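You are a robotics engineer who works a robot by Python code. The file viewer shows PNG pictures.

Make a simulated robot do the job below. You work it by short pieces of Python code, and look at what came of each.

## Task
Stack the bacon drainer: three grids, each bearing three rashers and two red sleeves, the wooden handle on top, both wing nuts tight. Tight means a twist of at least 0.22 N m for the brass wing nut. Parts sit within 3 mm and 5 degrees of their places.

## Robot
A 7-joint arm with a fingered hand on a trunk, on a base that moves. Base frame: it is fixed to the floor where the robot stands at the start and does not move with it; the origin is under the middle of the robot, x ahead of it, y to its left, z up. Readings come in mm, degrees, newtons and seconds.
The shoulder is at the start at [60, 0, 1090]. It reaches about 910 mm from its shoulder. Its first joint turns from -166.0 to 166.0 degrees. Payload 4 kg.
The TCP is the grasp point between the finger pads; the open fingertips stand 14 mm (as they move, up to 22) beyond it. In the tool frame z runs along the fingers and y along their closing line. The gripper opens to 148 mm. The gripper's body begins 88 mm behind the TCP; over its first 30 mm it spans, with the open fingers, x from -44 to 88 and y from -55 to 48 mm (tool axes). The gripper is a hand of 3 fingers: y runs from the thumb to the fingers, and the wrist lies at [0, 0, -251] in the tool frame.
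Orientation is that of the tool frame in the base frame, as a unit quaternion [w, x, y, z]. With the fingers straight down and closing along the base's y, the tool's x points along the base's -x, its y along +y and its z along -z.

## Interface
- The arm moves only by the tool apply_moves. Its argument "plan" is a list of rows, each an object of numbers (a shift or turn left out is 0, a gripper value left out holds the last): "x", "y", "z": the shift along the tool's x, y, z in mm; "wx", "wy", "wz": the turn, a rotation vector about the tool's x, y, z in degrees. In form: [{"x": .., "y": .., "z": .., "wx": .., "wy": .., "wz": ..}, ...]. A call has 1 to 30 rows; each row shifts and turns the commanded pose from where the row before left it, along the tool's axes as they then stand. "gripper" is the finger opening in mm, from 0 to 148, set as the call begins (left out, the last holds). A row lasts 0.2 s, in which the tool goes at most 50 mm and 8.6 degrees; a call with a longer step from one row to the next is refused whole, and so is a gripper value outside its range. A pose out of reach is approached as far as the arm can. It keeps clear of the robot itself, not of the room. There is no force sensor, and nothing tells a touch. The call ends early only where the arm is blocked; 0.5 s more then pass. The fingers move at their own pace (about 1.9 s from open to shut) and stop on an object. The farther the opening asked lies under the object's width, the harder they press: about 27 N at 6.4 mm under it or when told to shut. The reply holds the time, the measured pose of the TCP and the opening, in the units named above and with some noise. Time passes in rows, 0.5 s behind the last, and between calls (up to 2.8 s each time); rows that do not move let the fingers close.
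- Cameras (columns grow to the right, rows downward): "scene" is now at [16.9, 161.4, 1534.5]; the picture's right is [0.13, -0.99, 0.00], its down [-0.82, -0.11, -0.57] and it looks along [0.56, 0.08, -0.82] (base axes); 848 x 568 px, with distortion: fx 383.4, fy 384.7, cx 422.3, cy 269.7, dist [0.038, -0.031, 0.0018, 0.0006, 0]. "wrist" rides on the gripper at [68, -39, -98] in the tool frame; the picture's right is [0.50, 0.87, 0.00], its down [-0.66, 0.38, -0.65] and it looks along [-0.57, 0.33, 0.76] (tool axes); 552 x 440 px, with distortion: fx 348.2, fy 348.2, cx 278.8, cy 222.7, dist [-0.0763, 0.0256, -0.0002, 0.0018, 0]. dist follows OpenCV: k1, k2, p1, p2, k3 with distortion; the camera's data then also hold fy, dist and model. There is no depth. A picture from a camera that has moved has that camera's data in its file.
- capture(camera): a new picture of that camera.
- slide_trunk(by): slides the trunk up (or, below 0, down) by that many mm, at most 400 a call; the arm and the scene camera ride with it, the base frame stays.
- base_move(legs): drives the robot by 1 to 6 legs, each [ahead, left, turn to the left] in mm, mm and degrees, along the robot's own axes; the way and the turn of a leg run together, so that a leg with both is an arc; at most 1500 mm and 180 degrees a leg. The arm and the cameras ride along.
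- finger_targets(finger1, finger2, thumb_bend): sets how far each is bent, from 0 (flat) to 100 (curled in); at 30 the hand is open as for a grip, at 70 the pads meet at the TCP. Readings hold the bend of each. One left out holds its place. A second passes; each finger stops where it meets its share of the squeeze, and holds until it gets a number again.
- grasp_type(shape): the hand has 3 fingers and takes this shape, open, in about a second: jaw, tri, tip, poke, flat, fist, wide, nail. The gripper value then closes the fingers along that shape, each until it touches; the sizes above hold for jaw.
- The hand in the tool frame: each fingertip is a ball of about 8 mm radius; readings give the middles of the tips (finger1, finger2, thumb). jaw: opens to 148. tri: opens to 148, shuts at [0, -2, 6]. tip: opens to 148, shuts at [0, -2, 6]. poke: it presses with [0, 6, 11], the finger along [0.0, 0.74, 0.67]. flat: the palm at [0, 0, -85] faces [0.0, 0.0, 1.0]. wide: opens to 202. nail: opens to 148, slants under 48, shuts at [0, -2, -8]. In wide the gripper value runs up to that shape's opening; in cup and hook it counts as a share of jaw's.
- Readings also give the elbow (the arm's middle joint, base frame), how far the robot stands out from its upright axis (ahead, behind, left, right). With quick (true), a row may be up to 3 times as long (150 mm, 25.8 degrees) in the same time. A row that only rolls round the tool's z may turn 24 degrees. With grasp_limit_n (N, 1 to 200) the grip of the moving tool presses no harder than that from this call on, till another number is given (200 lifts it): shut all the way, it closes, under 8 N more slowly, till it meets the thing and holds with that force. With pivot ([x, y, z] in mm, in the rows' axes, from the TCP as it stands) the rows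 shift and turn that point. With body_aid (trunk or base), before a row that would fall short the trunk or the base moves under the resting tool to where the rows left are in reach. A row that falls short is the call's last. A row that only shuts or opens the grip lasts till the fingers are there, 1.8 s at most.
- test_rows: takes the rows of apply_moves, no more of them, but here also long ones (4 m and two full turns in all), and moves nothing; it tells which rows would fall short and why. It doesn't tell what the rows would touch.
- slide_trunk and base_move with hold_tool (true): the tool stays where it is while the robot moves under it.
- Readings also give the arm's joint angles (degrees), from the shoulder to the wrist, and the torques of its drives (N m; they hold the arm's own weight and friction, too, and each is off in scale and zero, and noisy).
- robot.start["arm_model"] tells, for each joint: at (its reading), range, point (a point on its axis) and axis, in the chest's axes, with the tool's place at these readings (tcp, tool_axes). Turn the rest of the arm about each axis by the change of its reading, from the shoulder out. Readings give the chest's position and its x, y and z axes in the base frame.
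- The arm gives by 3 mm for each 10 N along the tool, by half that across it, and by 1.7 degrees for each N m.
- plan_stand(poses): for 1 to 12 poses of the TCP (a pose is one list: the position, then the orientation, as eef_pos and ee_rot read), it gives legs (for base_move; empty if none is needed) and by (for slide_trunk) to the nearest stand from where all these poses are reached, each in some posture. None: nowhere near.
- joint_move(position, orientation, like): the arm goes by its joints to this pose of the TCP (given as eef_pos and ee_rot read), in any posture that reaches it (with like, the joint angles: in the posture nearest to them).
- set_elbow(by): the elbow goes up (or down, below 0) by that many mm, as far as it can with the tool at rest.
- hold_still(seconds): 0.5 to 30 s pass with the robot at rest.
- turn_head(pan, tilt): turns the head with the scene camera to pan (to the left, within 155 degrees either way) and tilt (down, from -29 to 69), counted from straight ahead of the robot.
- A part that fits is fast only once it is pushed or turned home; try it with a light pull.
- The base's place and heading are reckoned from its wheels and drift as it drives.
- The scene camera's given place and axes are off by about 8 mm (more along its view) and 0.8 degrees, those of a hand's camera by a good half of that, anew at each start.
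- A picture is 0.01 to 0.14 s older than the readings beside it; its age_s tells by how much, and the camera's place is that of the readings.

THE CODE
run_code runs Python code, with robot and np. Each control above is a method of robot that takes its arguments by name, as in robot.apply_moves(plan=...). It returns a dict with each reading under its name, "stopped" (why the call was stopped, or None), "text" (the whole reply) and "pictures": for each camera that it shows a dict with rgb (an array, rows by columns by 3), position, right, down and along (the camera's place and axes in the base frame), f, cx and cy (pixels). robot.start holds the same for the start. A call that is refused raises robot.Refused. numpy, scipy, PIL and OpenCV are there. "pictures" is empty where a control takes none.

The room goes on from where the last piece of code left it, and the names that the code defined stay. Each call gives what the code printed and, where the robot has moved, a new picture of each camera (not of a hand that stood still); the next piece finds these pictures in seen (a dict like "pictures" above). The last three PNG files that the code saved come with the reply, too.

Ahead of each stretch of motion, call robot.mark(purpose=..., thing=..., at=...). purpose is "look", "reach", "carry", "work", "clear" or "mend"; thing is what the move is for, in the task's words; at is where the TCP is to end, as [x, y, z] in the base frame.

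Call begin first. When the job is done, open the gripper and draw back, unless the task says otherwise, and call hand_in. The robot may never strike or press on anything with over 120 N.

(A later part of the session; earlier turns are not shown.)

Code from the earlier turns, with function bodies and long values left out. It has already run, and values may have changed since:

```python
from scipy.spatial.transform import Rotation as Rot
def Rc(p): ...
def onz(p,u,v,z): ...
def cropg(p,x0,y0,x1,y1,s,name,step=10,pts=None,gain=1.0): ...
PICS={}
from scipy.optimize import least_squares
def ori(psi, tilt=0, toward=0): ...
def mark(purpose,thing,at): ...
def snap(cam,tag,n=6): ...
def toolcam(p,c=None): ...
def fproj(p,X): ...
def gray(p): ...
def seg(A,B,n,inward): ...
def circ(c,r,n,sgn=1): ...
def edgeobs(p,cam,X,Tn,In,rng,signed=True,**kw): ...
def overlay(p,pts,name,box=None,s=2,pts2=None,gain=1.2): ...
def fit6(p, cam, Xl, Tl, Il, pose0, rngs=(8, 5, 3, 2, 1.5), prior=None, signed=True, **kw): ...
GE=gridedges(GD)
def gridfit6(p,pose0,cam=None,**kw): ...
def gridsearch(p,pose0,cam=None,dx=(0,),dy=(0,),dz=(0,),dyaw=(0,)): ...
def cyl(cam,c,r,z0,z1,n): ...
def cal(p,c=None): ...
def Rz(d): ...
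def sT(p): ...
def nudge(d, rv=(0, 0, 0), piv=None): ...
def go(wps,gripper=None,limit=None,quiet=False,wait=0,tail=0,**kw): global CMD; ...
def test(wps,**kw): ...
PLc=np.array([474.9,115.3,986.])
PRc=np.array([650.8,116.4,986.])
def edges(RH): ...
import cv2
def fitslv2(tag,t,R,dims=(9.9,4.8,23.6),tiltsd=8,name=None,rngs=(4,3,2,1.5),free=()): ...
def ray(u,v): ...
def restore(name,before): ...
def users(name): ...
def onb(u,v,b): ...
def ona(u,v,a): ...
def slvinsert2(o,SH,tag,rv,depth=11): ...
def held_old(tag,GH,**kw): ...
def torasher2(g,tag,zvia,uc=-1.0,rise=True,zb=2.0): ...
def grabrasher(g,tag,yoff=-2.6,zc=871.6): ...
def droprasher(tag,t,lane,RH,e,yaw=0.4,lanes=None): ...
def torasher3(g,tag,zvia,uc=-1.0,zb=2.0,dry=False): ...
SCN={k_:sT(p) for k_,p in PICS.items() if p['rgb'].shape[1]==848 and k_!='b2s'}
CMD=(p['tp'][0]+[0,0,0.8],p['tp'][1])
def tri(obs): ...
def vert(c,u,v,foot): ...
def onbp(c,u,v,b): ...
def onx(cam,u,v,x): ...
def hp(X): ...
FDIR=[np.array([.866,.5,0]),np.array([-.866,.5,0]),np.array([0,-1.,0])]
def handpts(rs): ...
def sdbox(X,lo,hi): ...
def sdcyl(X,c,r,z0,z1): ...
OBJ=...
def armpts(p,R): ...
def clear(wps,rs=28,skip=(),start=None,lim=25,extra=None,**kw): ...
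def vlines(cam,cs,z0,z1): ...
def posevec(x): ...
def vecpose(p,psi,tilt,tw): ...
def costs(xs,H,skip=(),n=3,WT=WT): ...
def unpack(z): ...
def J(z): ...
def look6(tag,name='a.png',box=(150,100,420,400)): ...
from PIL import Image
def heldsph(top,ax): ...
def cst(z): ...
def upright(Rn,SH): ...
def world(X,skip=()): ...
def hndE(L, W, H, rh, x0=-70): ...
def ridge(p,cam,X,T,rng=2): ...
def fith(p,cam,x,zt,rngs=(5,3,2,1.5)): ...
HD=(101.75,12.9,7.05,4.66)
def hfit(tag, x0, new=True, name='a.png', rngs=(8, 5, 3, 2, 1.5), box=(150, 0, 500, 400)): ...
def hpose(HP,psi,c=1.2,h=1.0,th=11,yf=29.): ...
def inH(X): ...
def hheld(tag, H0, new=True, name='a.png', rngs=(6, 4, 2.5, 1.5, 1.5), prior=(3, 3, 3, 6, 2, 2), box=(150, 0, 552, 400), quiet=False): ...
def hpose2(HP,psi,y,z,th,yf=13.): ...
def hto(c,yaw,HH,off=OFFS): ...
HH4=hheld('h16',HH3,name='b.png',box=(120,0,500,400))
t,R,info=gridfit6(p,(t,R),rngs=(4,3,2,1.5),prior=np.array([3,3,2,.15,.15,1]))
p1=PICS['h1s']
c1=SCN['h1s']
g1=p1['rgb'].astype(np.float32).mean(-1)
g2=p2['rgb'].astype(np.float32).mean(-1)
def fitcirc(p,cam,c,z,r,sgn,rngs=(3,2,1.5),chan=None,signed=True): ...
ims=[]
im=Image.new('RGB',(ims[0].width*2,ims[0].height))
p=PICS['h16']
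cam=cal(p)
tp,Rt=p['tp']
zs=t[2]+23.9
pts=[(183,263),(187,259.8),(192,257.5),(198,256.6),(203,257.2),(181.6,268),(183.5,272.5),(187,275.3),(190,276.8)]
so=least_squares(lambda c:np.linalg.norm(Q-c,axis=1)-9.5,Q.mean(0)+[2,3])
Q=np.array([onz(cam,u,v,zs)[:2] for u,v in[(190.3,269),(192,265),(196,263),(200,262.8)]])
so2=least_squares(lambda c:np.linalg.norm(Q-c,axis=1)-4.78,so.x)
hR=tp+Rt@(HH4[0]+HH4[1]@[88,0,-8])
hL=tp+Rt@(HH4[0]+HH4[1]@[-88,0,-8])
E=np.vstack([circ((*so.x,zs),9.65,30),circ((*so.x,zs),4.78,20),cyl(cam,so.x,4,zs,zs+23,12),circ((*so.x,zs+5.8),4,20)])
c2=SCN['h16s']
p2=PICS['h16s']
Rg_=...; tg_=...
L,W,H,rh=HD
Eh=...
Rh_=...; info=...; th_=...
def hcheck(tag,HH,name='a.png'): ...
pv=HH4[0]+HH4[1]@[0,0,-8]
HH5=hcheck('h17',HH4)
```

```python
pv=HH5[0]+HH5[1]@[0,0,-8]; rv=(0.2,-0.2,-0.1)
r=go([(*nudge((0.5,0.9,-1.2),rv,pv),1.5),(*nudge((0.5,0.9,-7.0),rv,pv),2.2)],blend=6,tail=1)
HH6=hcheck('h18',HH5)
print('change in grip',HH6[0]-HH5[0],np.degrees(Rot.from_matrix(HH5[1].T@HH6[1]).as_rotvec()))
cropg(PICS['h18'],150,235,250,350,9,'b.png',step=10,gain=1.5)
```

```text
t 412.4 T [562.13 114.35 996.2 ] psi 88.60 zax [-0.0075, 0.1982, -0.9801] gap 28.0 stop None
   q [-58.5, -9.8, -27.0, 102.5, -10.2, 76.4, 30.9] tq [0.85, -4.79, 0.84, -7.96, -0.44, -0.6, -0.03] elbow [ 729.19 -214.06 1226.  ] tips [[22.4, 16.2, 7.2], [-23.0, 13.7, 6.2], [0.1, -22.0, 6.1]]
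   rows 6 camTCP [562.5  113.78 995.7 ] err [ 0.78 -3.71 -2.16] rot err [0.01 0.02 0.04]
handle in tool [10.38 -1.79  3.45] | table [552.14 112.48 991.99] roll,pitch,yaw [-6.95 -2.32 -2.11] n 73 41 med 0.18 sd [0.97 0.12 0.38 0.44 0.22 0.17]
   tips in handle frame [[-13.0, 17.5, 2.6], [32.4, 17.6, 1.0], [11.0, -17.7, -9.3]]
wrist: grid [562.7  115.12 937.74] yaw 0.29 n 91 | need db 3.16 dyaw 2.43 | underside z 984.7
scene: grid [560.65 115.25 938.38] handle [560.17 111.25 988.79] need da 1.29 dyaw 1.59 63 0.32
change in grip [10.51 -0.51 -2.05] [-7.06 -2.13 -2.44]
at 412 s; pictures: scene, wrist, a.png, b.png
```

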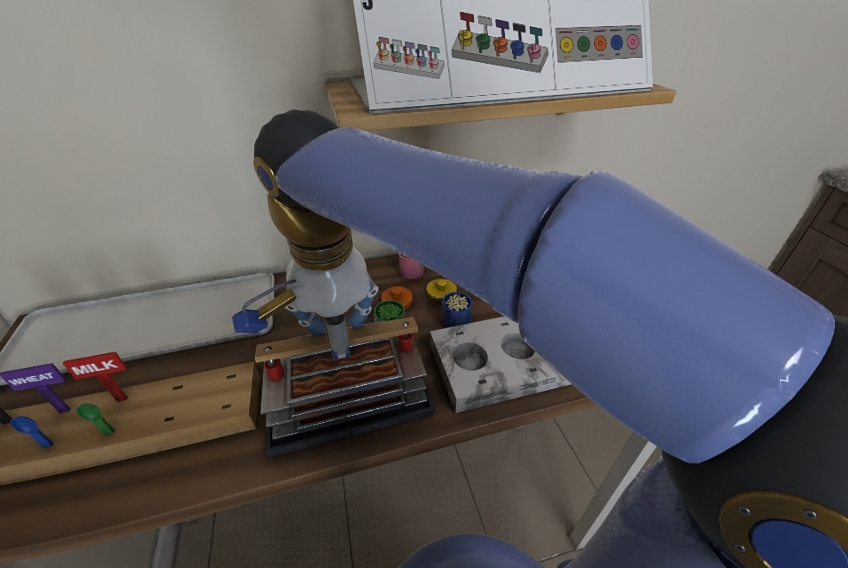

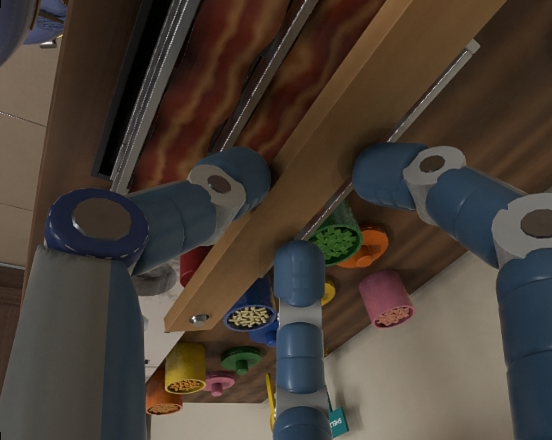

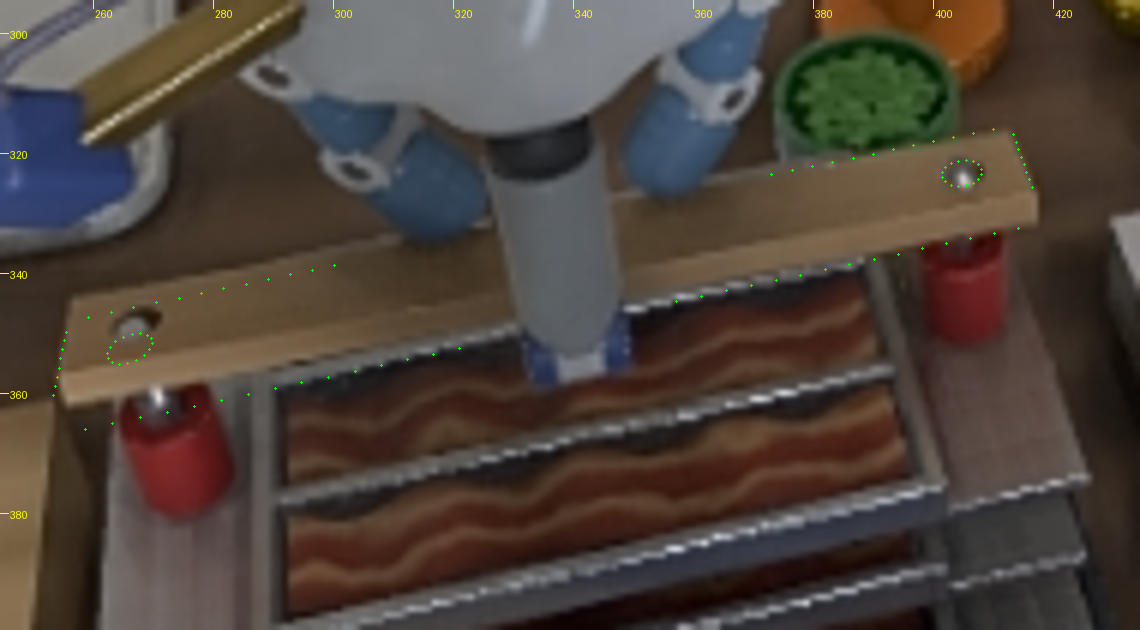

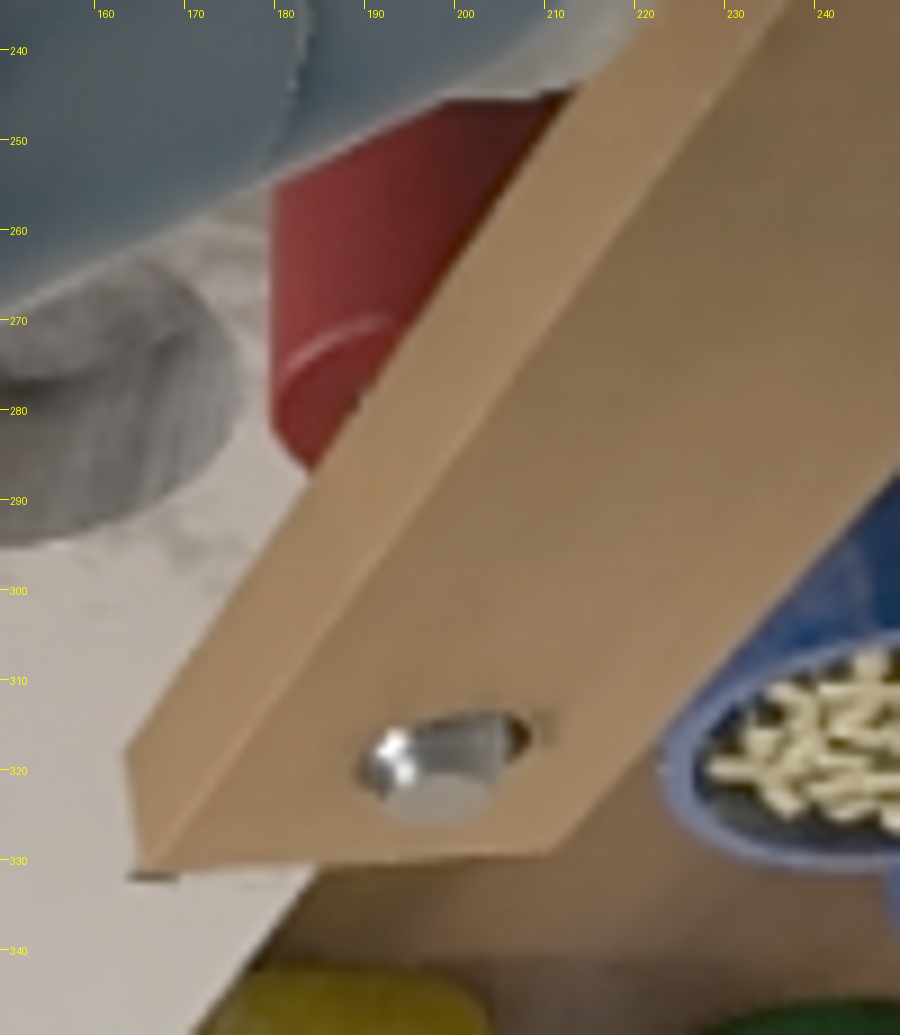

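```python
p=PICS['h18']; cam=toolcam(p); L,W,H,rh=HD
M=np.array([[L,-W,0],[L,W,0],[L,-W,-H],[88,0,0]]); uv=np.array([[165.3,331.3],[210.5,329],[163.3,318],[198.8,318.6]])
def res(x):
    R=HH5[1]@Rot.from_rotvec(np.radians(x[3:])).as_matrix(); t=HH5[0]+x[:3]; e=list((fproj(cam,M@R.T+t)-uv).ravel())
    for (y,z),(u,v) in[((-W,-H),(381,0)),((W,0),(508,0))]:
        q=fproj(cam,np.array([[-70,y,z],[-40,y,z]])@R.T+t); d=q[1]-q[0]; d/=np.linalg.norm(d); e.append(np.cross(d,np.array([u,v])-q[0])*0.3)
    return np.r_[e,x[:3]/2,x[3:]/8]
so=least_squares(res,np.zeros(6)); print(so.x,so.fun.round(1))
Hg=(HH5[0]+so.x[:3],HH5[1]@Rot.from_rotvec(np.radians(so.x[3:])).as_matrix())
HH6=hheld('h18',Hg,new=False,rngs=(6,4,2.5,1.5,1.5),box=(120,0,520,400))
tp,Rt=p['tp']; print('holes top',[tp+Rt@(HH6[0]+HH6[1]@[s,0,0])-[0,0,937.74-938.4] for s in(-88,88)])
```

```text
[-0.6  -0.58  0.7  -8.95  2.84  1.08] [-0.7 -0.2  1.1  0.1 -0.   0.2 -0.3 -0.2  0.1  0.1 -0.3 -0.3  0.4 -1.1  0.4  0.1]
handle in tool [ 0.85 -1.43  5.98] | table [561.64 113.56 989.56] roll,pitch,yaw [-9.74  2.39  0.89] n 89 48 med 0.13 sd [0.88 0.11 0.35 0.29 0.21 0.18]
   tips in handle frame [[-21.8, 16.8, 4.3], [23.6, 14.3, 6.2], [1.1, -19.1, -7.5]]
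holes top [array([473.73, 112.51, 993.99]), array([649.55, 114.61, 986.46])]
at 412 s; pictures: a.png
```

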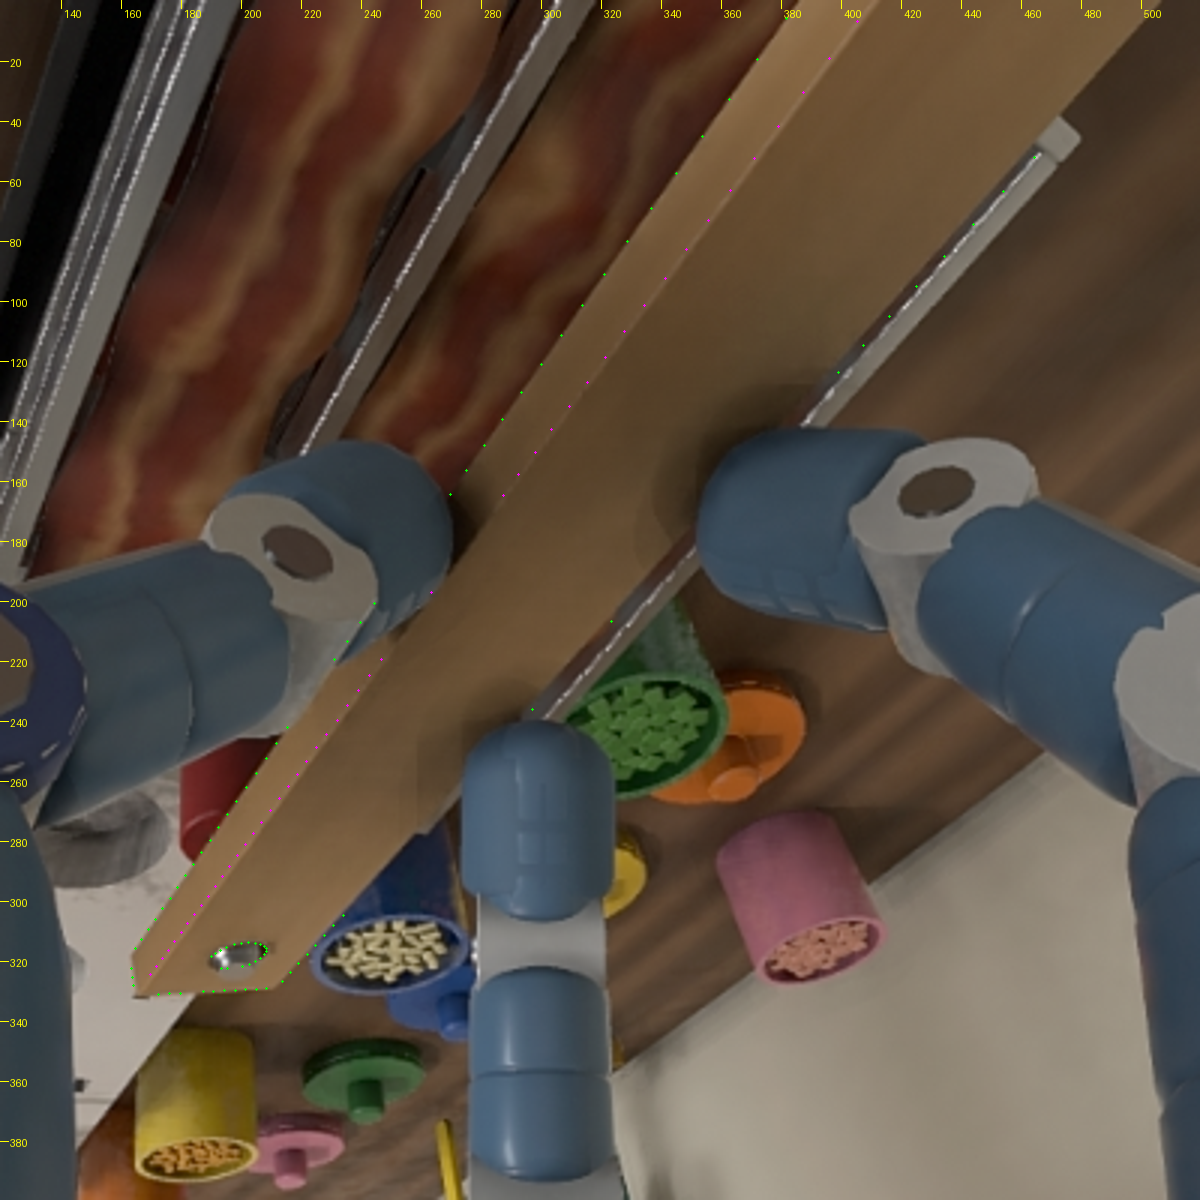

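```python
ps=PICS['h18s']; c2=SCN['h18s']
cropg(ps,245,330,295,390,14,'a.png',step=5,gain=1.2); cropg(ps,382,300,432,360,14,'b.png',step=5,gain=1.2)
a=Image.open('a.png'); b=Image.open('b.png'); im=Image.new('RGB',(a.width*2,a.height)); im.paste(a,(0,0)); im.paste(b,(a.width,0)); im.save('a.png')
for uv,b_ in[((267.0,348.6),115.3),((404.8,323.3),114.3)]:
    o,d=ray(c2,*uv); print(o+d*(b_-o[1])/d[1])
cropg(PICS['h18'],340,0,540,170,5,'b.png',step=10,gain=1.3)
```

```text
[474.54 115.3  990.71]
[649.27 114.3  986.29]
at 412 s; pictures: a.png, b.png
```

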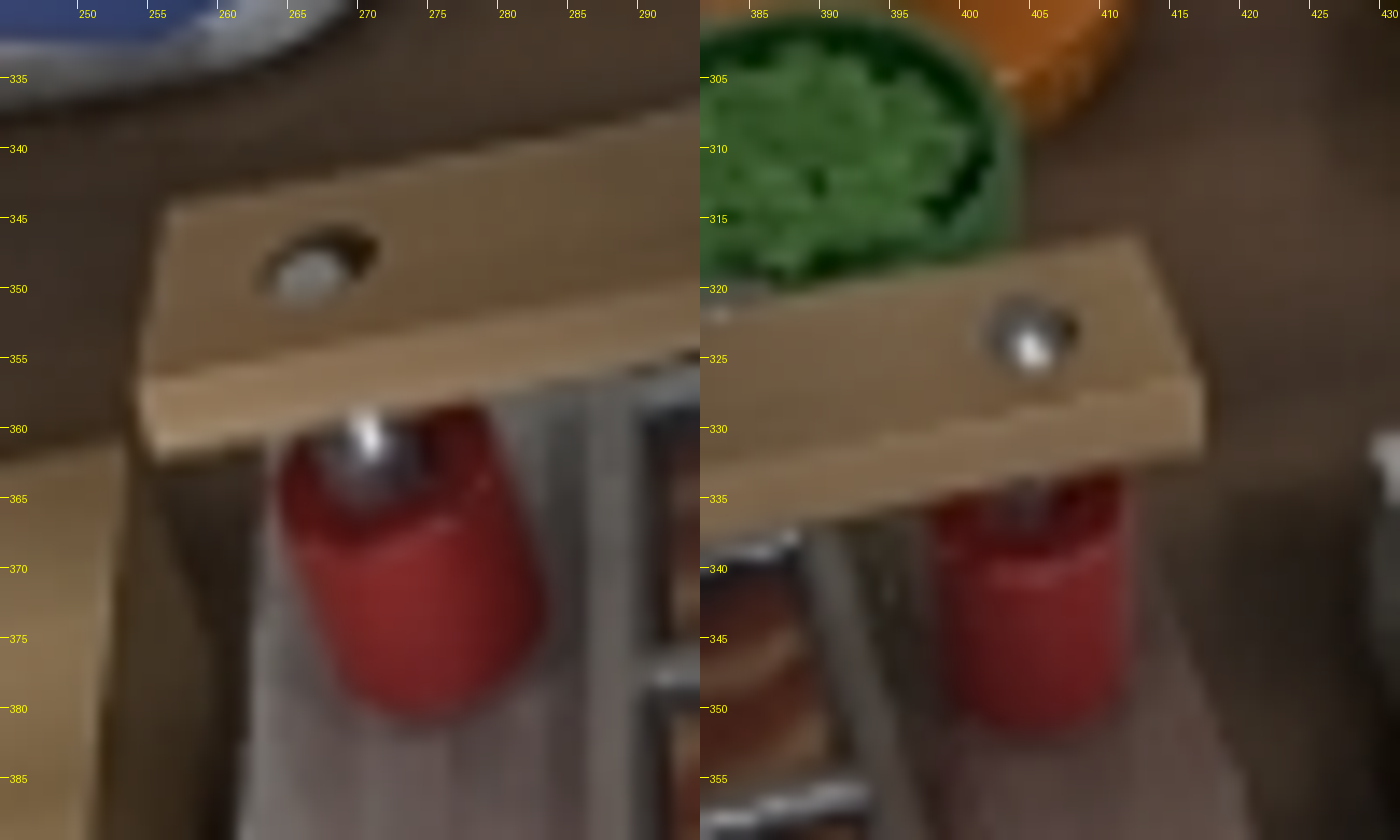

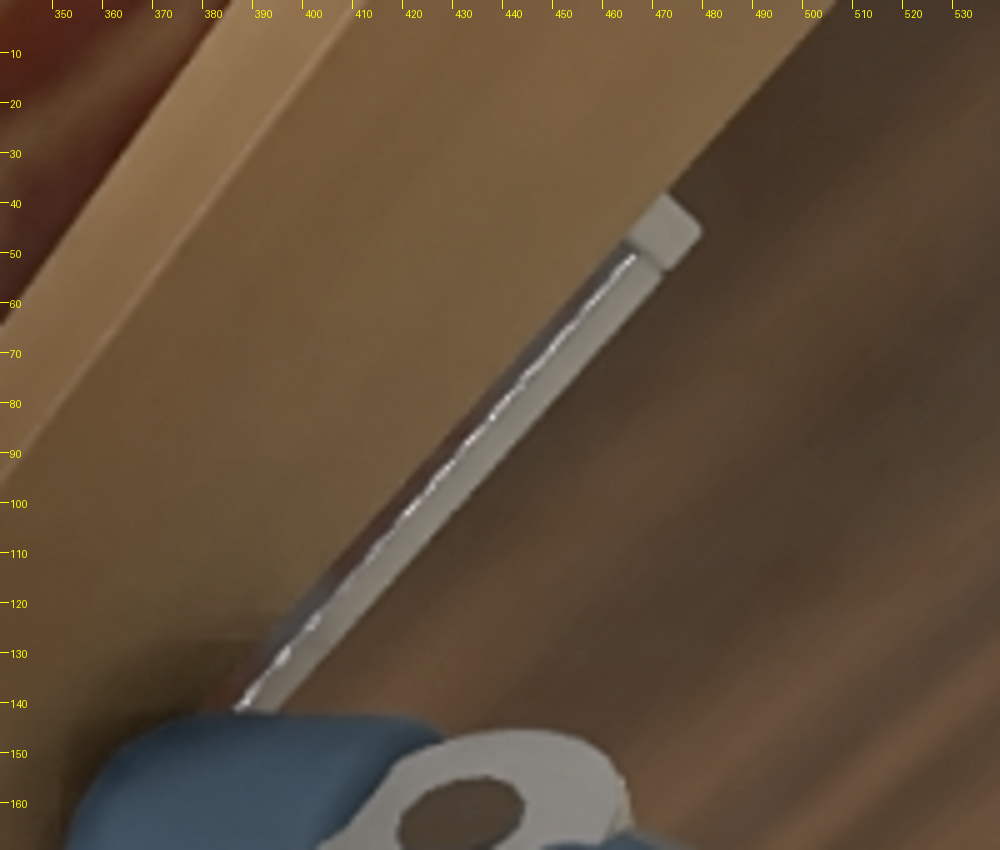

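```python
mark('clear','wooden handle',CMD[0]+[0,0,10])
r=go([(*nudge((0,-1,8)),5)],gripper=50,limit=4,wait=2,blend=8,tail=1)
HP10=hfit('h19',(561.5,114.5,969.7,0.35),rngs=(10,6,3,2,1.5),box=(120,0,500,400),name='b.png')
ps=snap('scene','h19s',10); SCN['h19s']=sT(ps); cropg(ps,245,295,435,420,6,'a.png',step=20,gain=1.2)
```

```text
t 414.6 T [ 561.52  115.88 1006.4 ] psi 88.60 zax [-0.0087, 0.1997, -0.9798] gap 49.2 stop None
   q [-58.4, -9.6, -26.9, 100.7, -10.1, 78.0, 30.6] tq [0.48, -4.54, 1.46, -7.56, -0.07, -0.14, -0.03] elbow [ 730.44 -210.77 1225.5 ] tips [[27.2, 16.8, 4.9], [-27.3, 15.7, 5.0], [0.7, -33.4, 5.7]]
   rows 6 camTCP [ 562.96  114.33 1005.05] err [ 1.23 -2.16 -0.81] rot err [-0.04 -0.15  0.1 ]
handle [562.9  114.07 971.54   0.25] n 101 med 0.09 in tool [ 0.06 -6.9  32.8 ] camTCP-CMD [ 1.23 -2.16 -0.81]
   tips in handle frame [[-27.5, 17.2, 32.0], [27.0, 17.2, 31.7], [-0.0, -31.4, 21.3]]
at 415 s; pictures: scene, wrist, b.png, a.png
```

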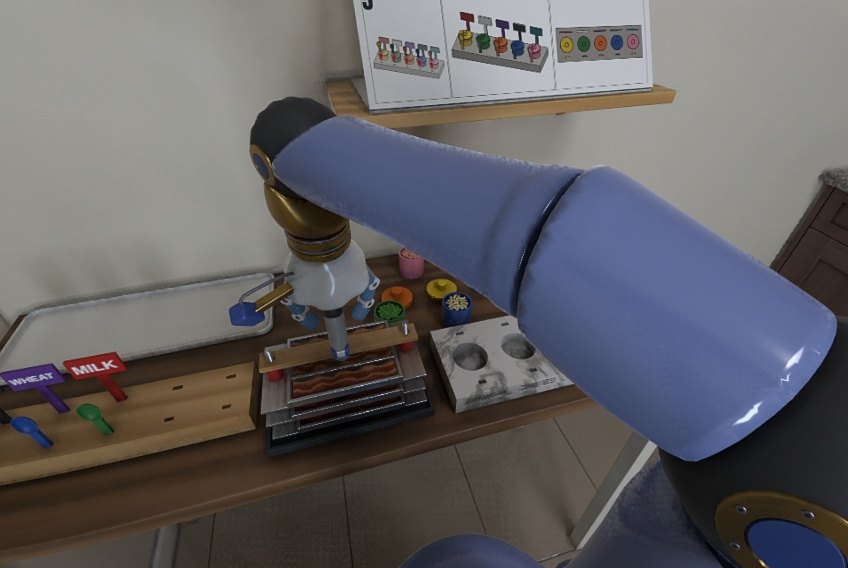

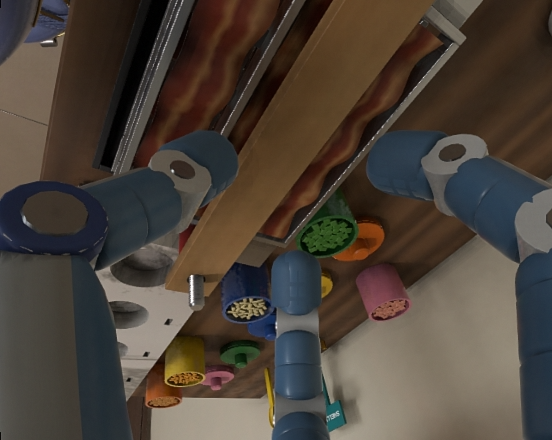

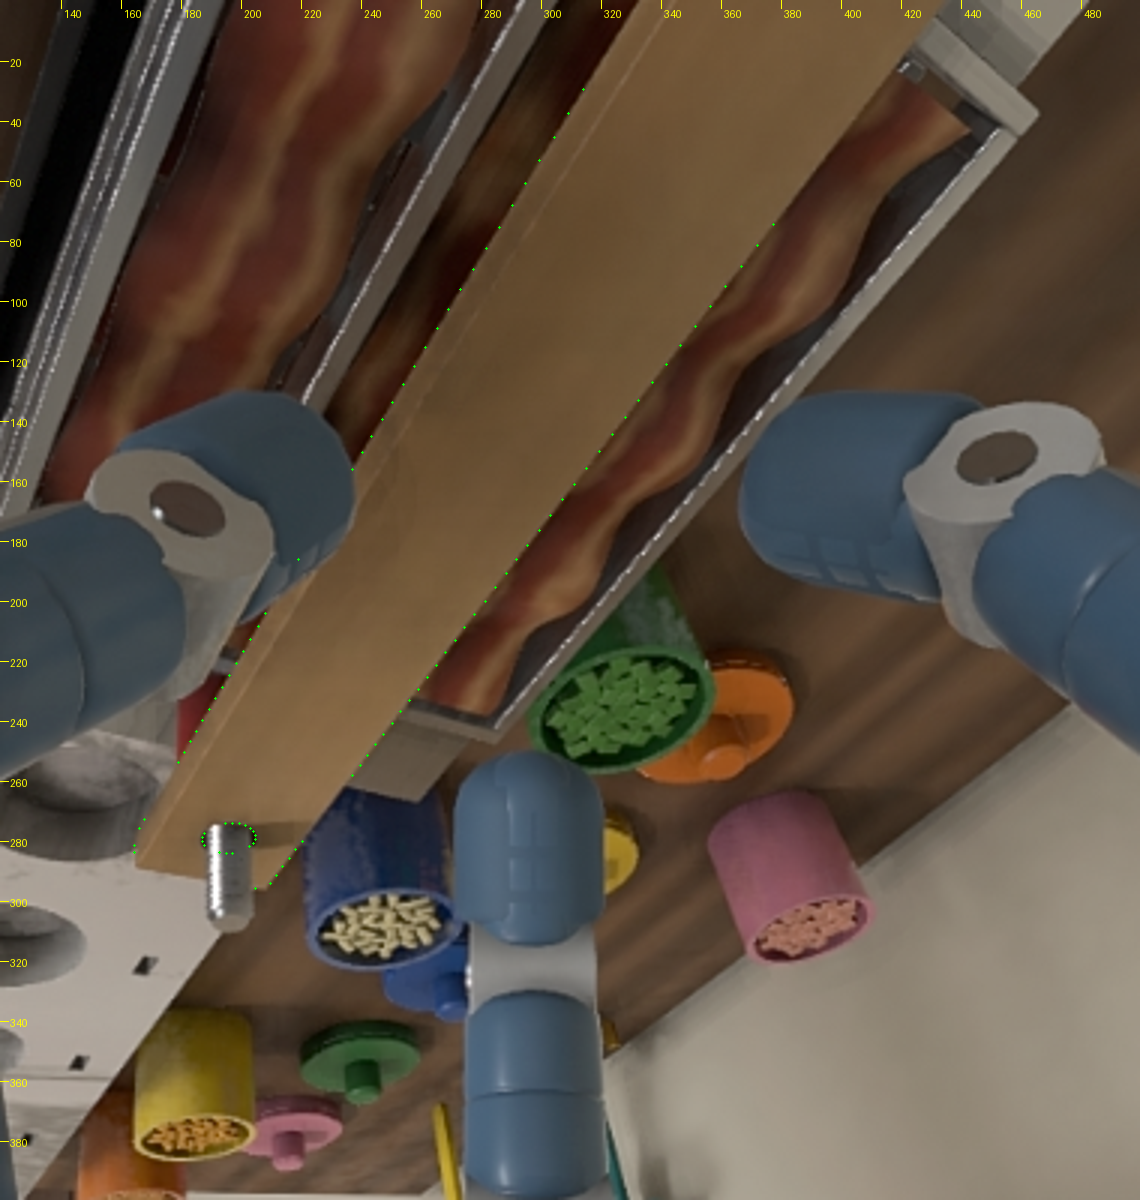

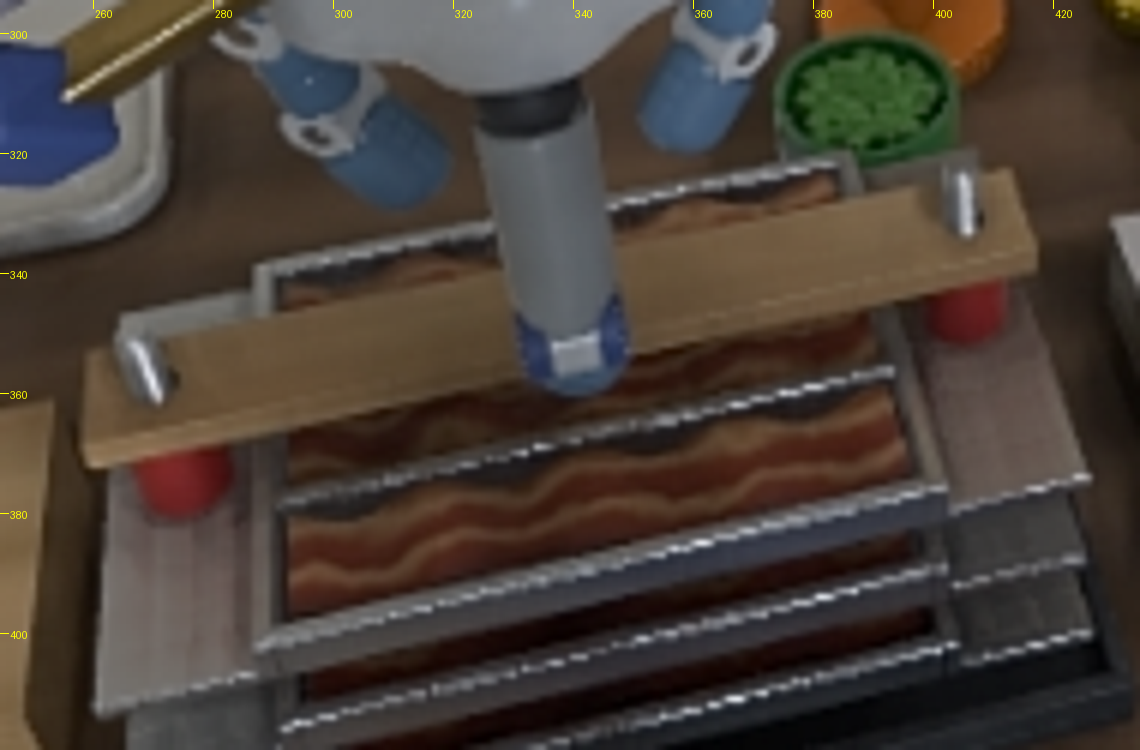

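```python
p=PICS['h19']; t,R=gridsearch(p,(np.array([563.0,115.0,938.4]),Rz(0.35)),dx=(-1.5,0,1.5),dy=np.arange(-3,3.1,1),dz=(-1.5,0,1.5)); t,R,info=gridfit6(p,(t,R),rngs=(4,3,2,1.5),prior=np.array([3,3,2,.15,.15,1])); print(t,HP10[2]-t[2])
cam=cal(p)
for uv in[(196,306.5),(196,279)]:
    o,d=ray(cam,*uv); s=np.linalg.lstsq(d[:2,None],np.array([t[0]+88.3,t[1]])-o[:2],rcond=None)[0][0]; print(o+s*d-[0,0,t[2]-938.4])
N1=np.array([890.6,406,870.]); views=[]
for k,p in PICS.items():
    if p['rgb'].shape[1]<600 and 'rd' in p and p['rd']['t']>340:
        cam=cal(p); c=(N1-cam['position'])@Rc(cam); uv=fproj(cam,N1[None])[0]
        if c[2]>0 and 10<uv[0]<540 and 10<uv[1]<430 and np.linalg.norm(c)<420: print(k,p['rd']['t'],uv.round(0),int(np.linalg.norm(c)),cam['position'].round(0))
```

```text
[563.66 114.87 937.97] 33.56342866583691
[652.04 114.69 988.2 ]
[651.93 114.95 971.16]
s6a 363.6 [362. 205.] 282 [ 984.  173. 1000.]
s6b 366.2 [410. 215.] 239 [982. 210. 973.]
s6c 368.9 [433. 235.] 196 [989. 266. 965.]
s6d 370.5 [454. 287.] 181 [987. 281. 960.]
s6pre 370.5 [454. 287.] 181 [987. 281. 960.]
s6pin 371.7 [454. 286.] 181 [987. 281. 960.]
s6pin2 371.7 [454. 286.] 181 [987. 281. 960.]
s6g 373.8 [446. 297.] 181 [984. 276. 956.]
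at 415 s; pictures: none, as the robot has not moved
```

```python
def tiles(items,name,s=8,gain=1.6,step=10):
    ims=[]
    for tag,(u,v),h in items:
        cropg(PICS[tag],int(u-h),int(v-h),int(u+h),int(v+h),s,'t.png',step=step,gain=gain); ims.append(Image.open('t.png').copy())
    im=Image.new('RGB',(sum(i.width for i in ims),max(i.height for i in ims))); x=0
    for i in ims: im.paste(i,(x,0)); x+=i.width
    im.save(name)
tiles([('s6a',(362,208),35),('s6b',(410,218),35),('s6c',(433,240),35)],'a.png')
tiles([('s6pre',(454,292),38),('s6g',(446,302),38),('s6j',(398,372),30)],'b.png')
import os; os.remove('t.png')
```

```text
at 415 s; pictures: a.png, b.png
```

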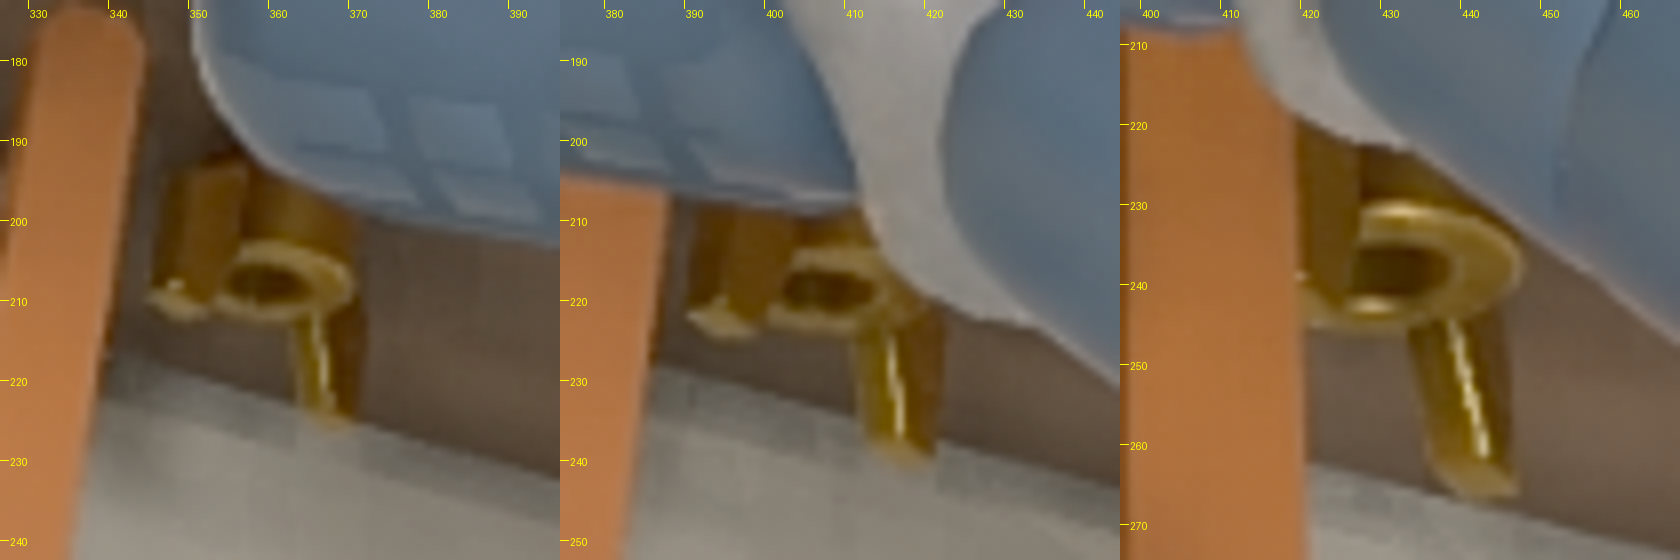

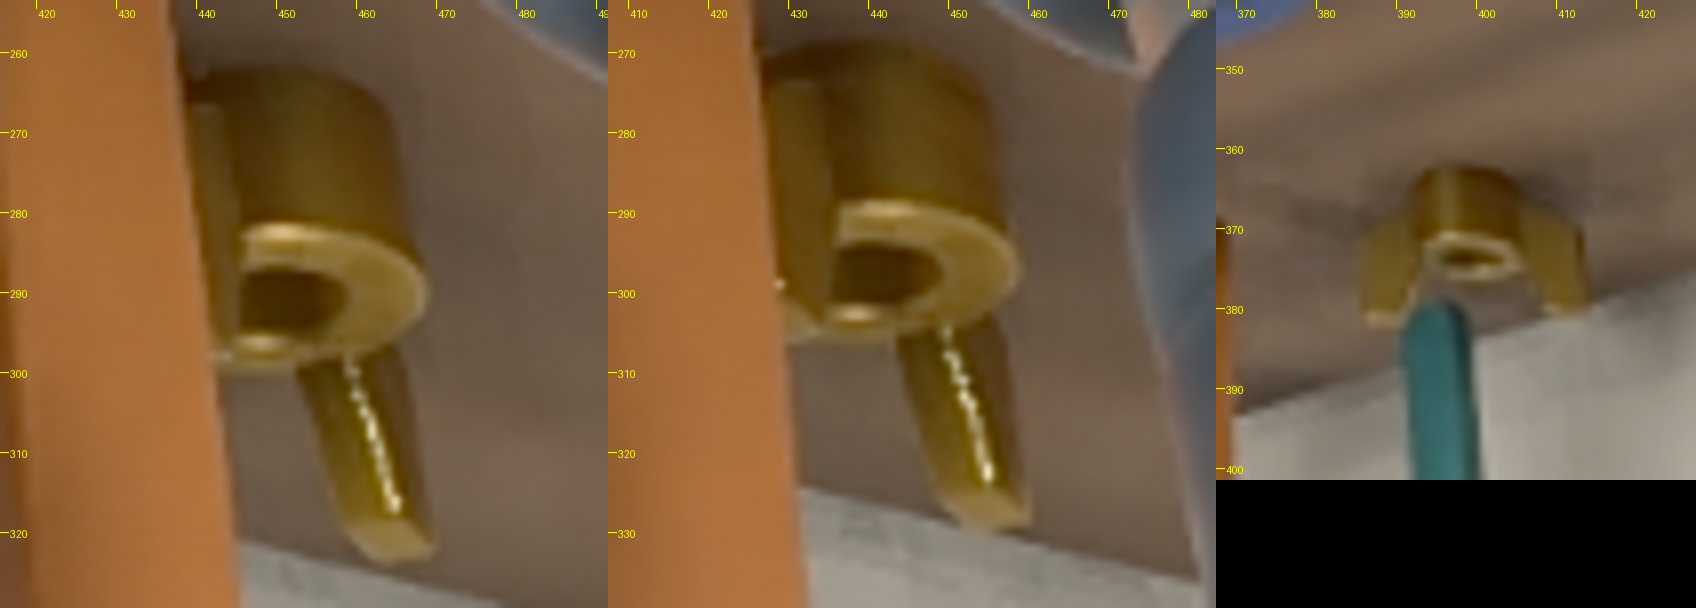

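```python
obs={'s6a':dict(c=(359.5,207.8),w1=(349,210.3),w2=(367.5,224.5)),'s6b':dict(c=(408,218.3),w1=(395.3,222.5),w2=(417.5,238.7)),'s6c':dict(c=(430.5,237.5),w2=(441.5,263.7)),
's6pre':dict(c=(450,290.7),w2=(464,320.7)),'s6g':dict(c=(440.5,297.7),w2=(454,326.7)),'s6j':dict(c=(399.3,373.5),w1=(388.3,381.3),w2=(411.3,380.3))}
cams={k:cal(PICS[k]) for k in obs}
def res(x):
    a,b,zc,yaw,rw,zw=x[:6]; e=np.array([np.cos(np.radians(yaw)),np.sin(np.radians(yaw)),0]); P_=dict(c=np.array([a,b,zc]),w1=np.array([a,b,zc+zw])+rw*e,w2=np.array([a,b,zc+zw])-rw*e); out=[]
    for i,(k,o) in enumerate(obs.items()):
        d=x[6+3*i:9+3*i]
        for n,uv in o.items(): out+=list((fproj(cams[k],(P_[n]+d)[None])[0]-uv)/0.4)
        out+=list(d/1.0)
    return np.array(out)
so=least_squares(res,np.r_[890,406,872,-35,15,9,np.zeros(18)]); x=so.x; print(x[:6],np.sqrt(np.diag(np.linalg.inv(so.jac.T@so.jac)))[:6],np.abs(so.fun).max()); print(x[6:].reshape(-1,3))
NX=x.copy()
for i,k in enumerate(obs):
    cam=cams[k]; c=x[:3]+x[6+3*i:9+3*i]
    if k=='s6pre':
        print('Rh',np.linalg.norm(onz(cam,469,290.5,c[2])-c),np.linalg.norm(onz(cam,450,281.3,c[2])-c),'bore',np.linalg.norm(onz(cam,459,291,c[2])-c))
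        for Hh in(10,12,13,14): print(Hh,np.linalg.norm((onz(cam,447,261.8,c[2]-Hh)-c)[:2]))
        print('wing top corners',[((onz(cam,u,v,c[2]+x[5])-c)@Rz(x[3])).round(1) for u,v in[(458.3,319.3),(464.7,317.5),(470,322.3),(463.5,324)]])
    if k=='s6j':
        n=Rz(x[3])[:,1]
        for uv in[(385.8,371),(412.8,370),(392.3,365.5),(404.8,365),(385.3,381),(414,380),(391,381.5),(408.3,380.3)]:
            o,d=ray(cam,*uv); X=o+d*((c-1.7*n-o)@n)/(d@n); print(uv,((X-c)@Rz(x[3])).round(1))
```

```text
[891.81 407.28 871.45 -34.41  13.68   8.97] [0.59 0.91 0.65 0.56 0.21 0.17] 1.342757938636627
[[-0.51  0.24  0.68]
 [-0.44 -0.09  0.5 ]
 [-0.23 -0.29 -0.01]
 [ 0.34  0.31  0.37]
 [ 0.71  0.08 -1.34]
 [ 0.13 -0.25 -0.19]]
Rh 8.170581115058631 8.681565744584656 bore 3.9573122044517737
10 9.41390099006409
12 6.388688264771758
13 4.880868967708918
14 3.3819402923809907
wing top corners [array([-11.4,   1.9,   9. ]), array([-10.8,  -1.3,   9. ]), array([-16.6,  -1.6,   9. ]), array([-17.2,   1.7,   9. ])]
(385.8, 371) [15.9 -1.7 -3.2]
(412.8, 370) [-16.9  -1.7  -3. ]
(392.3, 365.5) [ 7.4 -1.7 -9.8]
(404.8, 365) [-7.9 -1.7 -9.7]
(385.3, 381) [17.1 -1.7  9.2]
(414, 380) [-17.   -1.7   9.2]
(391, 381.5) [10.3 -1.7 10.1]
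(408.3, 380.3) [-10.4  -1.7   9.3]
at 415 s; pictures: none, as the robot has not moved
```

```python
N2=np.array([1088,230,872.]); items=[]
for k,p in PICS.items():
    if 'rd' not in p: continue
    if p['rgb'].shape[1]>600: cam=SCN.get(k)
    elif p['rd']['t']>335: cam=cal(p)
    else: continue
    if cam is None: continue
    c=(N2-cam['position'])@Rc(cam); uv=fproj(cam,N2[None])[0]
    if c[2]>0 and np.hypot(c[0],c[1])<1.3*c[2] and 10<uv[0]<p['rgb'].shape[1]-10 and 10<uv[1]<p['rgb'].shape[0]-10: print(k,p['rd']['t'],uv.round(0),int(np.linalg.norm(c)),cam['position'].round(0))
```

```text
Traceback (most recent call last):
  File "code294", line 9, in <module>
    if c[2]>0 and np.hypot(c[0],c[1])<1.3*c[2] and 10<uv[0]<p['rgb'].shape[1]-10 and 10<uv[1]<p['rgb'].shape[0]-10: print(k,p['rd']['t'],uv.round(0),int(np.linalg.norm(c)),cam['position'].round(0))
                                                                                                                            ~~~~~~~^^^^^
KeyError: 't'
at 415 s; pictures: none, as the robot has not moved
```

```python
for k,p in PICS.items():
    if p['rgb'].shape[1]>600: cam=SCN.get(k)
    elif p.get('rd',{}).get('t',0)>335: cam=cal(p)
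    else: continue
    if cam is None: continue
    c=(N2-cam['position'])@Rc(cam); uv=fproj(cam,N2[None])[0]
    if c[2]>0 and np.hypot(c[0],c[1])<1.3*c[2] and 10<uv[0]<p['rgb'].shape[1]-10 and 10<uv[1]<p['rgb'].shape[0]-10: print(k,uv.round(0),int(np.linalg.norm(c)),cam['position'].round(0))
```

```text
S2 [693. 218.] 1159 [ 271. -251. 1539.]
S3 [693. 218.] 1159 [ 271. -251. 1539.]
S4 [693. 218.] 1159 [ 271. -251. 1539.]
S11 [693. 218.] 1159 [ 271. -251. 1539.]
S12 [693. 218.] 1159 [ 271. -251. 1539.]
S13 [693. 218.] 1159 [ 271. -251. 1539.]
S16 [693. 218.] 1159 [ 271. -251. 1538.]
S20 [694. 218.] 1158 [ 271. -251. 1538.]
S24 [693. 218.] 1159 [ 271. -251. 1539.]
c0s [693. 218.] 1159 [ 271. -251. 1539.]
c1s [693. 218.] 1159 [ 271. -251. 1540.]
c2s [693. 218.] 1159 [ 271. -251. 1539.]
g2ds [693. 218.] 1159 [ 271. -251. 1539.]
c3s [693. 218.] 1159 [ 271. -251. 1540.]
c4s [693. 218.] 1160 [ 271. -251. 1540.]
s5c [168. 412.] 732 [ 414.   72. 1112.]
s5d [169. 404.] 727 [ 411.   66. 1081.]
s5e [166. 424.] 716 [ 413.   66. 1048.]
s5f [170. 405.] 727 [ 421.   73. 1117.]
c5s [693. 218.] 1159 [ 271. -252. 1539.]
b2w [172. 405.] 727 [ 421.   74. 1118.]
b2s [613. 172.] 850 [ 570. -254. 1342.]
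s6as [614. 170.] 848 [ 570. -254. 1338.]
shs [607. 280.] 851 [ 573. -241. 1360.]
s6h [225. 321.] 584 [ 574.   73. 1100.]
s6i [218. 348.] 571 [ 577.   80. 1079.]
s6j [211. 370.] 559 [ 578.   81. 1045.]
h0s [607. 280.] 852 [ 573. -241. 1361.]
h1s [607. 280.] 851 [ 573. -241. 1361.]
h16 [162. 395.] 645 [ 504.   55. 1085.]
h16s [607. 280.] 851 [ 573. -241. 1361.]
h17 [159. 396.] 644 [ 504.   55. 1082.]
h17s [607. 280.] 851 [ 573. -241. 1361.]
h18 [160. 397.] 642 [ 504.   53. 1074.]
h18s [607. 280.] 851 [ 573. -241. 1361.]
h19 [160. 390.] 645 [ 505.   53. 1083.]
h19s [607. 280.] 851 [ 573. -241. 1361.]
at 415 s; pictures: none, as the robot has not moved
```

```python
PICS['avg1']=dict(rgb=np.mean([PICS[k]['rgb'].astype(np.float32) for k in['S2','S3','S4','S11','S12','S13','S24','c5s']],0).astype(np.uint8))
tiles([('avg1',(692,216),16),('b2s',(612,170),16),('h1s',(606,278),16)],'a.png',s=18,step=5,gain=1.4); os.remove('t.png')
cam=SCN['h1s']; print('nut1 check',onz(cam,482.2,248,871.3),onz(cam,476,243.8,880.3), 'jar',onz(cam,593,274,914))
print('wing top',onz(cam,613.5,275,880.3))
```

```text
nut1 check [893.78 401.64 871.3 ] [880.99 408.74 880.3 ] jar [1030.12  211.69  914.  ]
wing top [1101.52  232.24  880.3 ]
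at 415 s; pictures: a.png
```

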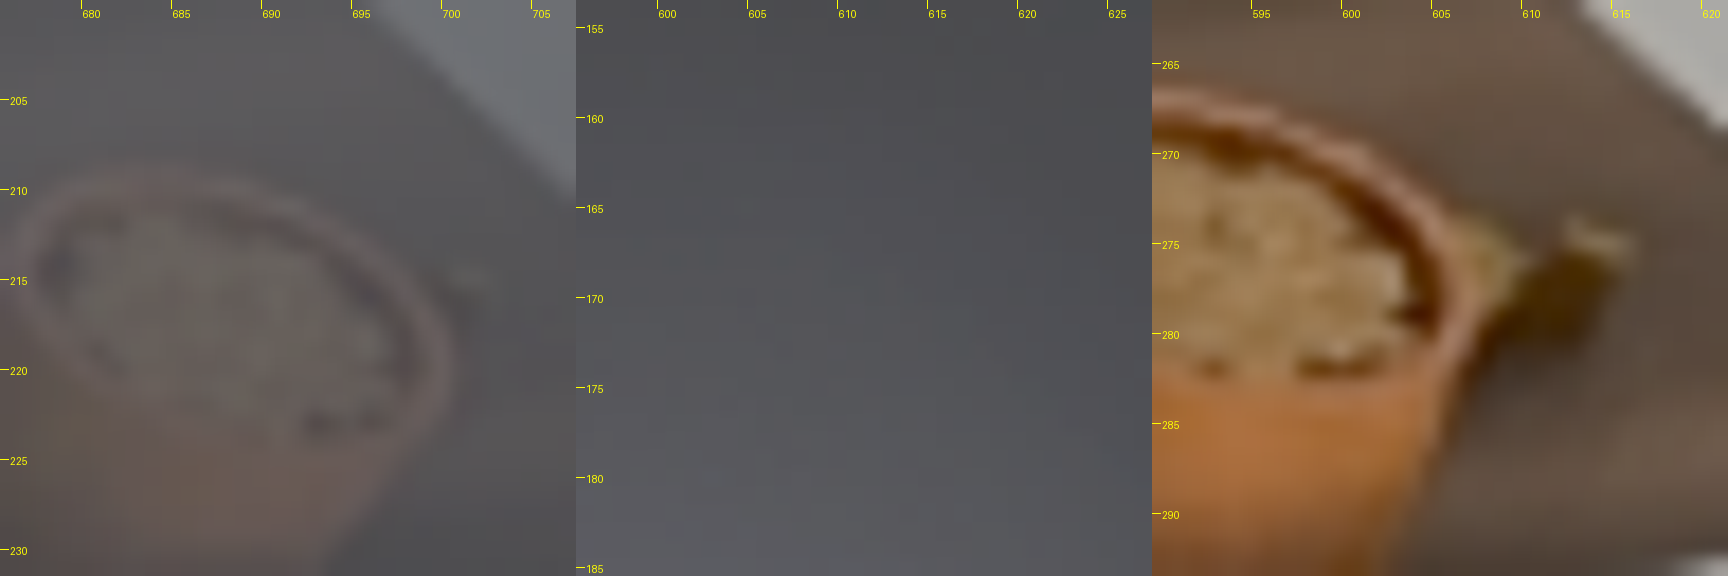

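```python
cam=SCN['h1s']; h_=onz(cam,605.8,276.2,871.3); w_=onz(cam,614.3,275,880.3); print(h_,w_,np.degrees(np.arctan2(*(w_-h_)[1::-1])),np.linalg.norm((w_-h_)[:2]))
OBJ['nut2']=(1090,238); OBJ['ojar']=(1028,211)
_handpts0=handpts
def handpts(rs):
    P=[];L=[]
    def cap(a,b,ra,rb,lab,n=6):
        for s in np.linspace(0,1,n): P.append([*(a+(b-a)*s),ra+(rb-ra)*s]); L.append(lab)
    H0,L0=_handpts0(rs); keep=~np.array([l[:2] in('f1','f2','th') for l in L0])
    for i,(d,r) in enumerate(zip(FDIR,np.broadcast_to(rs,3))):
        al=np.radians(np.interp(r,[16,26,34,58,82],[47,40,36,18,0]) if i<2 else np.interp(r,[16,26,34,58,82],[26,22,18,1,-15]))
        Z_=np.array([0,0,1.]); tip=d*r+6*Z_; u=np.cos(al)*Z_-np.sin(al)*d; dj=tip-24.2*u; kn=d*((51 if i<2 else 47)+0.53*(r-14.6))-44*Z_; ba=d*35-90*Z_; nm=['f1','f2','th'][i]
        cap(tip,dj,8.7,11,nm+'d'); cap(dj,kn,11,12,nm+'m'); cap(kn,ba,12,11,nm+'p'); P.append([*(tip+10.4*u),1]); L.append(nm+'n')
    return np.vstack([P,H0[keep]]),np.r_[L,L0[keep]]
_world1=world
def world(X,skip=()):
    D=_world1(X,skip); D.pop('s6',None)
    if 'nut2' not in skip: D['nut2']=sdcyl(X,OBJ['nut2'],17,860,881)
    if 'stack' not in skip: D['handle']=sdbox(X,(460,102,960),(666,129,972))
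    return D
Rn=ori(69,14,20)
wps=[(np.array([600,118,1022.]),ori(87,12,0),30),(np.array([800,150,1010.]),ori(80,16,10),48),(np.array([1020,195,960.]),ori(72,20,20),48),(np.array([1084,230,922.]),Rn,22)]
clear(wps,rs=28,lim=30); test(wps)
for tl,tw in[(0,0),(3,219)]:
    print(tl); clear([(np.array([1090,238,876.]),ori(69,tl,tw),8)],rs=26,start=wps[-1][:2],lim=20,skip=('nut2',)); test(wps+[(np.array([1090,238,876.]),ori(69,tl,tw),8)])
```

```text
[1094.12  241.93  871.3 ] [1103.04  231.82  880.3 ] -48.58705550179401 13.481183698979464
16 rows; reach 596 elbow [ 841.  -63. 1161.]
   ojar     -3.2 by f1d at row 14 [1075.  225.  927.]
   posts    13.1 by thn at row 3 [ 648.  126. 1019.]
   handle   14.7 by thn at row 0 [ 564.  117. 1007.]
   nut2     22.5 by thn at row 15 [1084.  230.  922.]
   marble   24.2 by thd at row 13 [1059.  216.  937.]
16 every row is in reach
0
8 rows; reach 641 elbow [ 879.   -5. 1090.]
   ojar     -6.6 by f1m at row 3 [1087.  234.  899.]
   table    -0.6 by thn at row 7 [1090.  238.  876.]
   marble   14.6 by thm at row 7 [1090.  238.  876.]
22 every row is in reach
3
8 rows; reach 653 elbow [ 890.    8. 1063.]
   ojar     -6.1 by f1d at row 3 [1086.  233.  904.]
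   table    -0.1 by f2d at row 7 [1090.  238.  876.]
   marble   16.6 by thm at row 7 [1090.  238.  877.]
   shelf    18.5 by wrist at row 4 [1087.  234.  897.]
22 every row is in reach
at 415 s; pictures: scene, wrist
```

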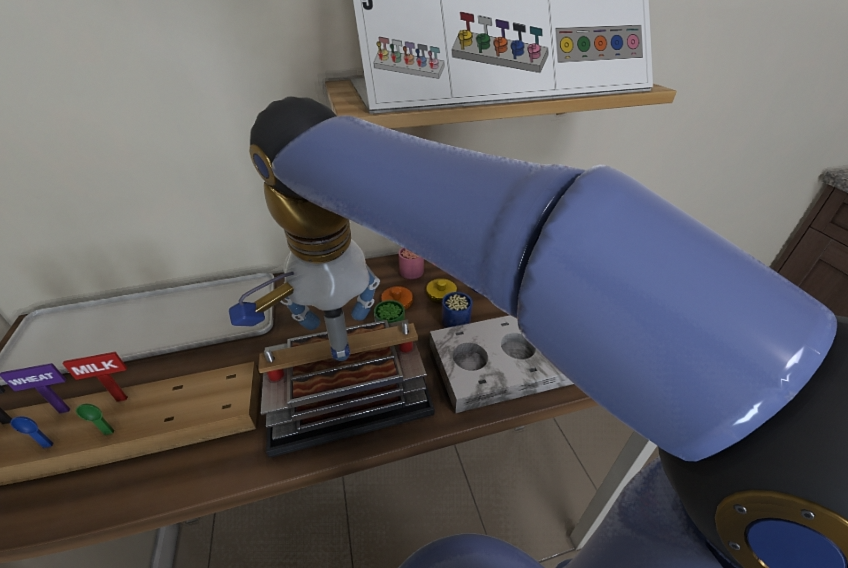

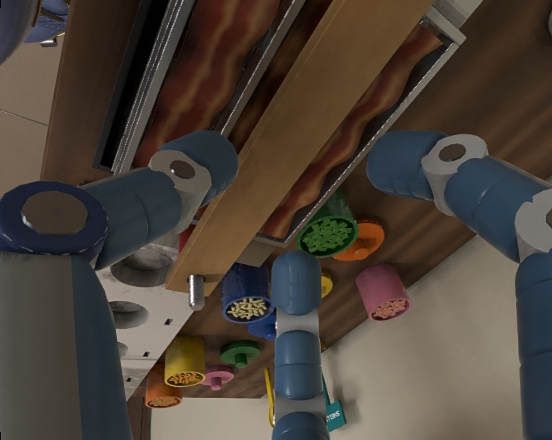

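```python
OBJ['nut2']=(1092,240)
Rn=ori(77,18,5)
wps=[(np.array([585,117,1024.]),ori(88,12,0),24),(np.array([690,130,1030.]),ori(85,14,5),46),(np.array([1020,190,985.]),ori(79,20,12),48),(np.array([1088,226,945.]),Rn,22)]
clear(wps,rs=28,lim=30); test(wps)
tp=wps[-1][0]; print(fproj(toolcam(PICS['h19']),(np.array([[1092,240,871.]])-tp)@Rn))
```

```text
17 rows; reach 601 elbow [ 846.  -73. 1163.]
   handle   14.9 by thn at row 0 [ 563.  117. 1007.]
   ojar     21.2 by f1d at row 16 [1088.  226.  945.]
   posts    21.4 by thn at row 3 [ 644.  124. 1027.]
17 every row is in reach
[[275.93 108.67]]
at 415 s; pictures: scene, wrist
```

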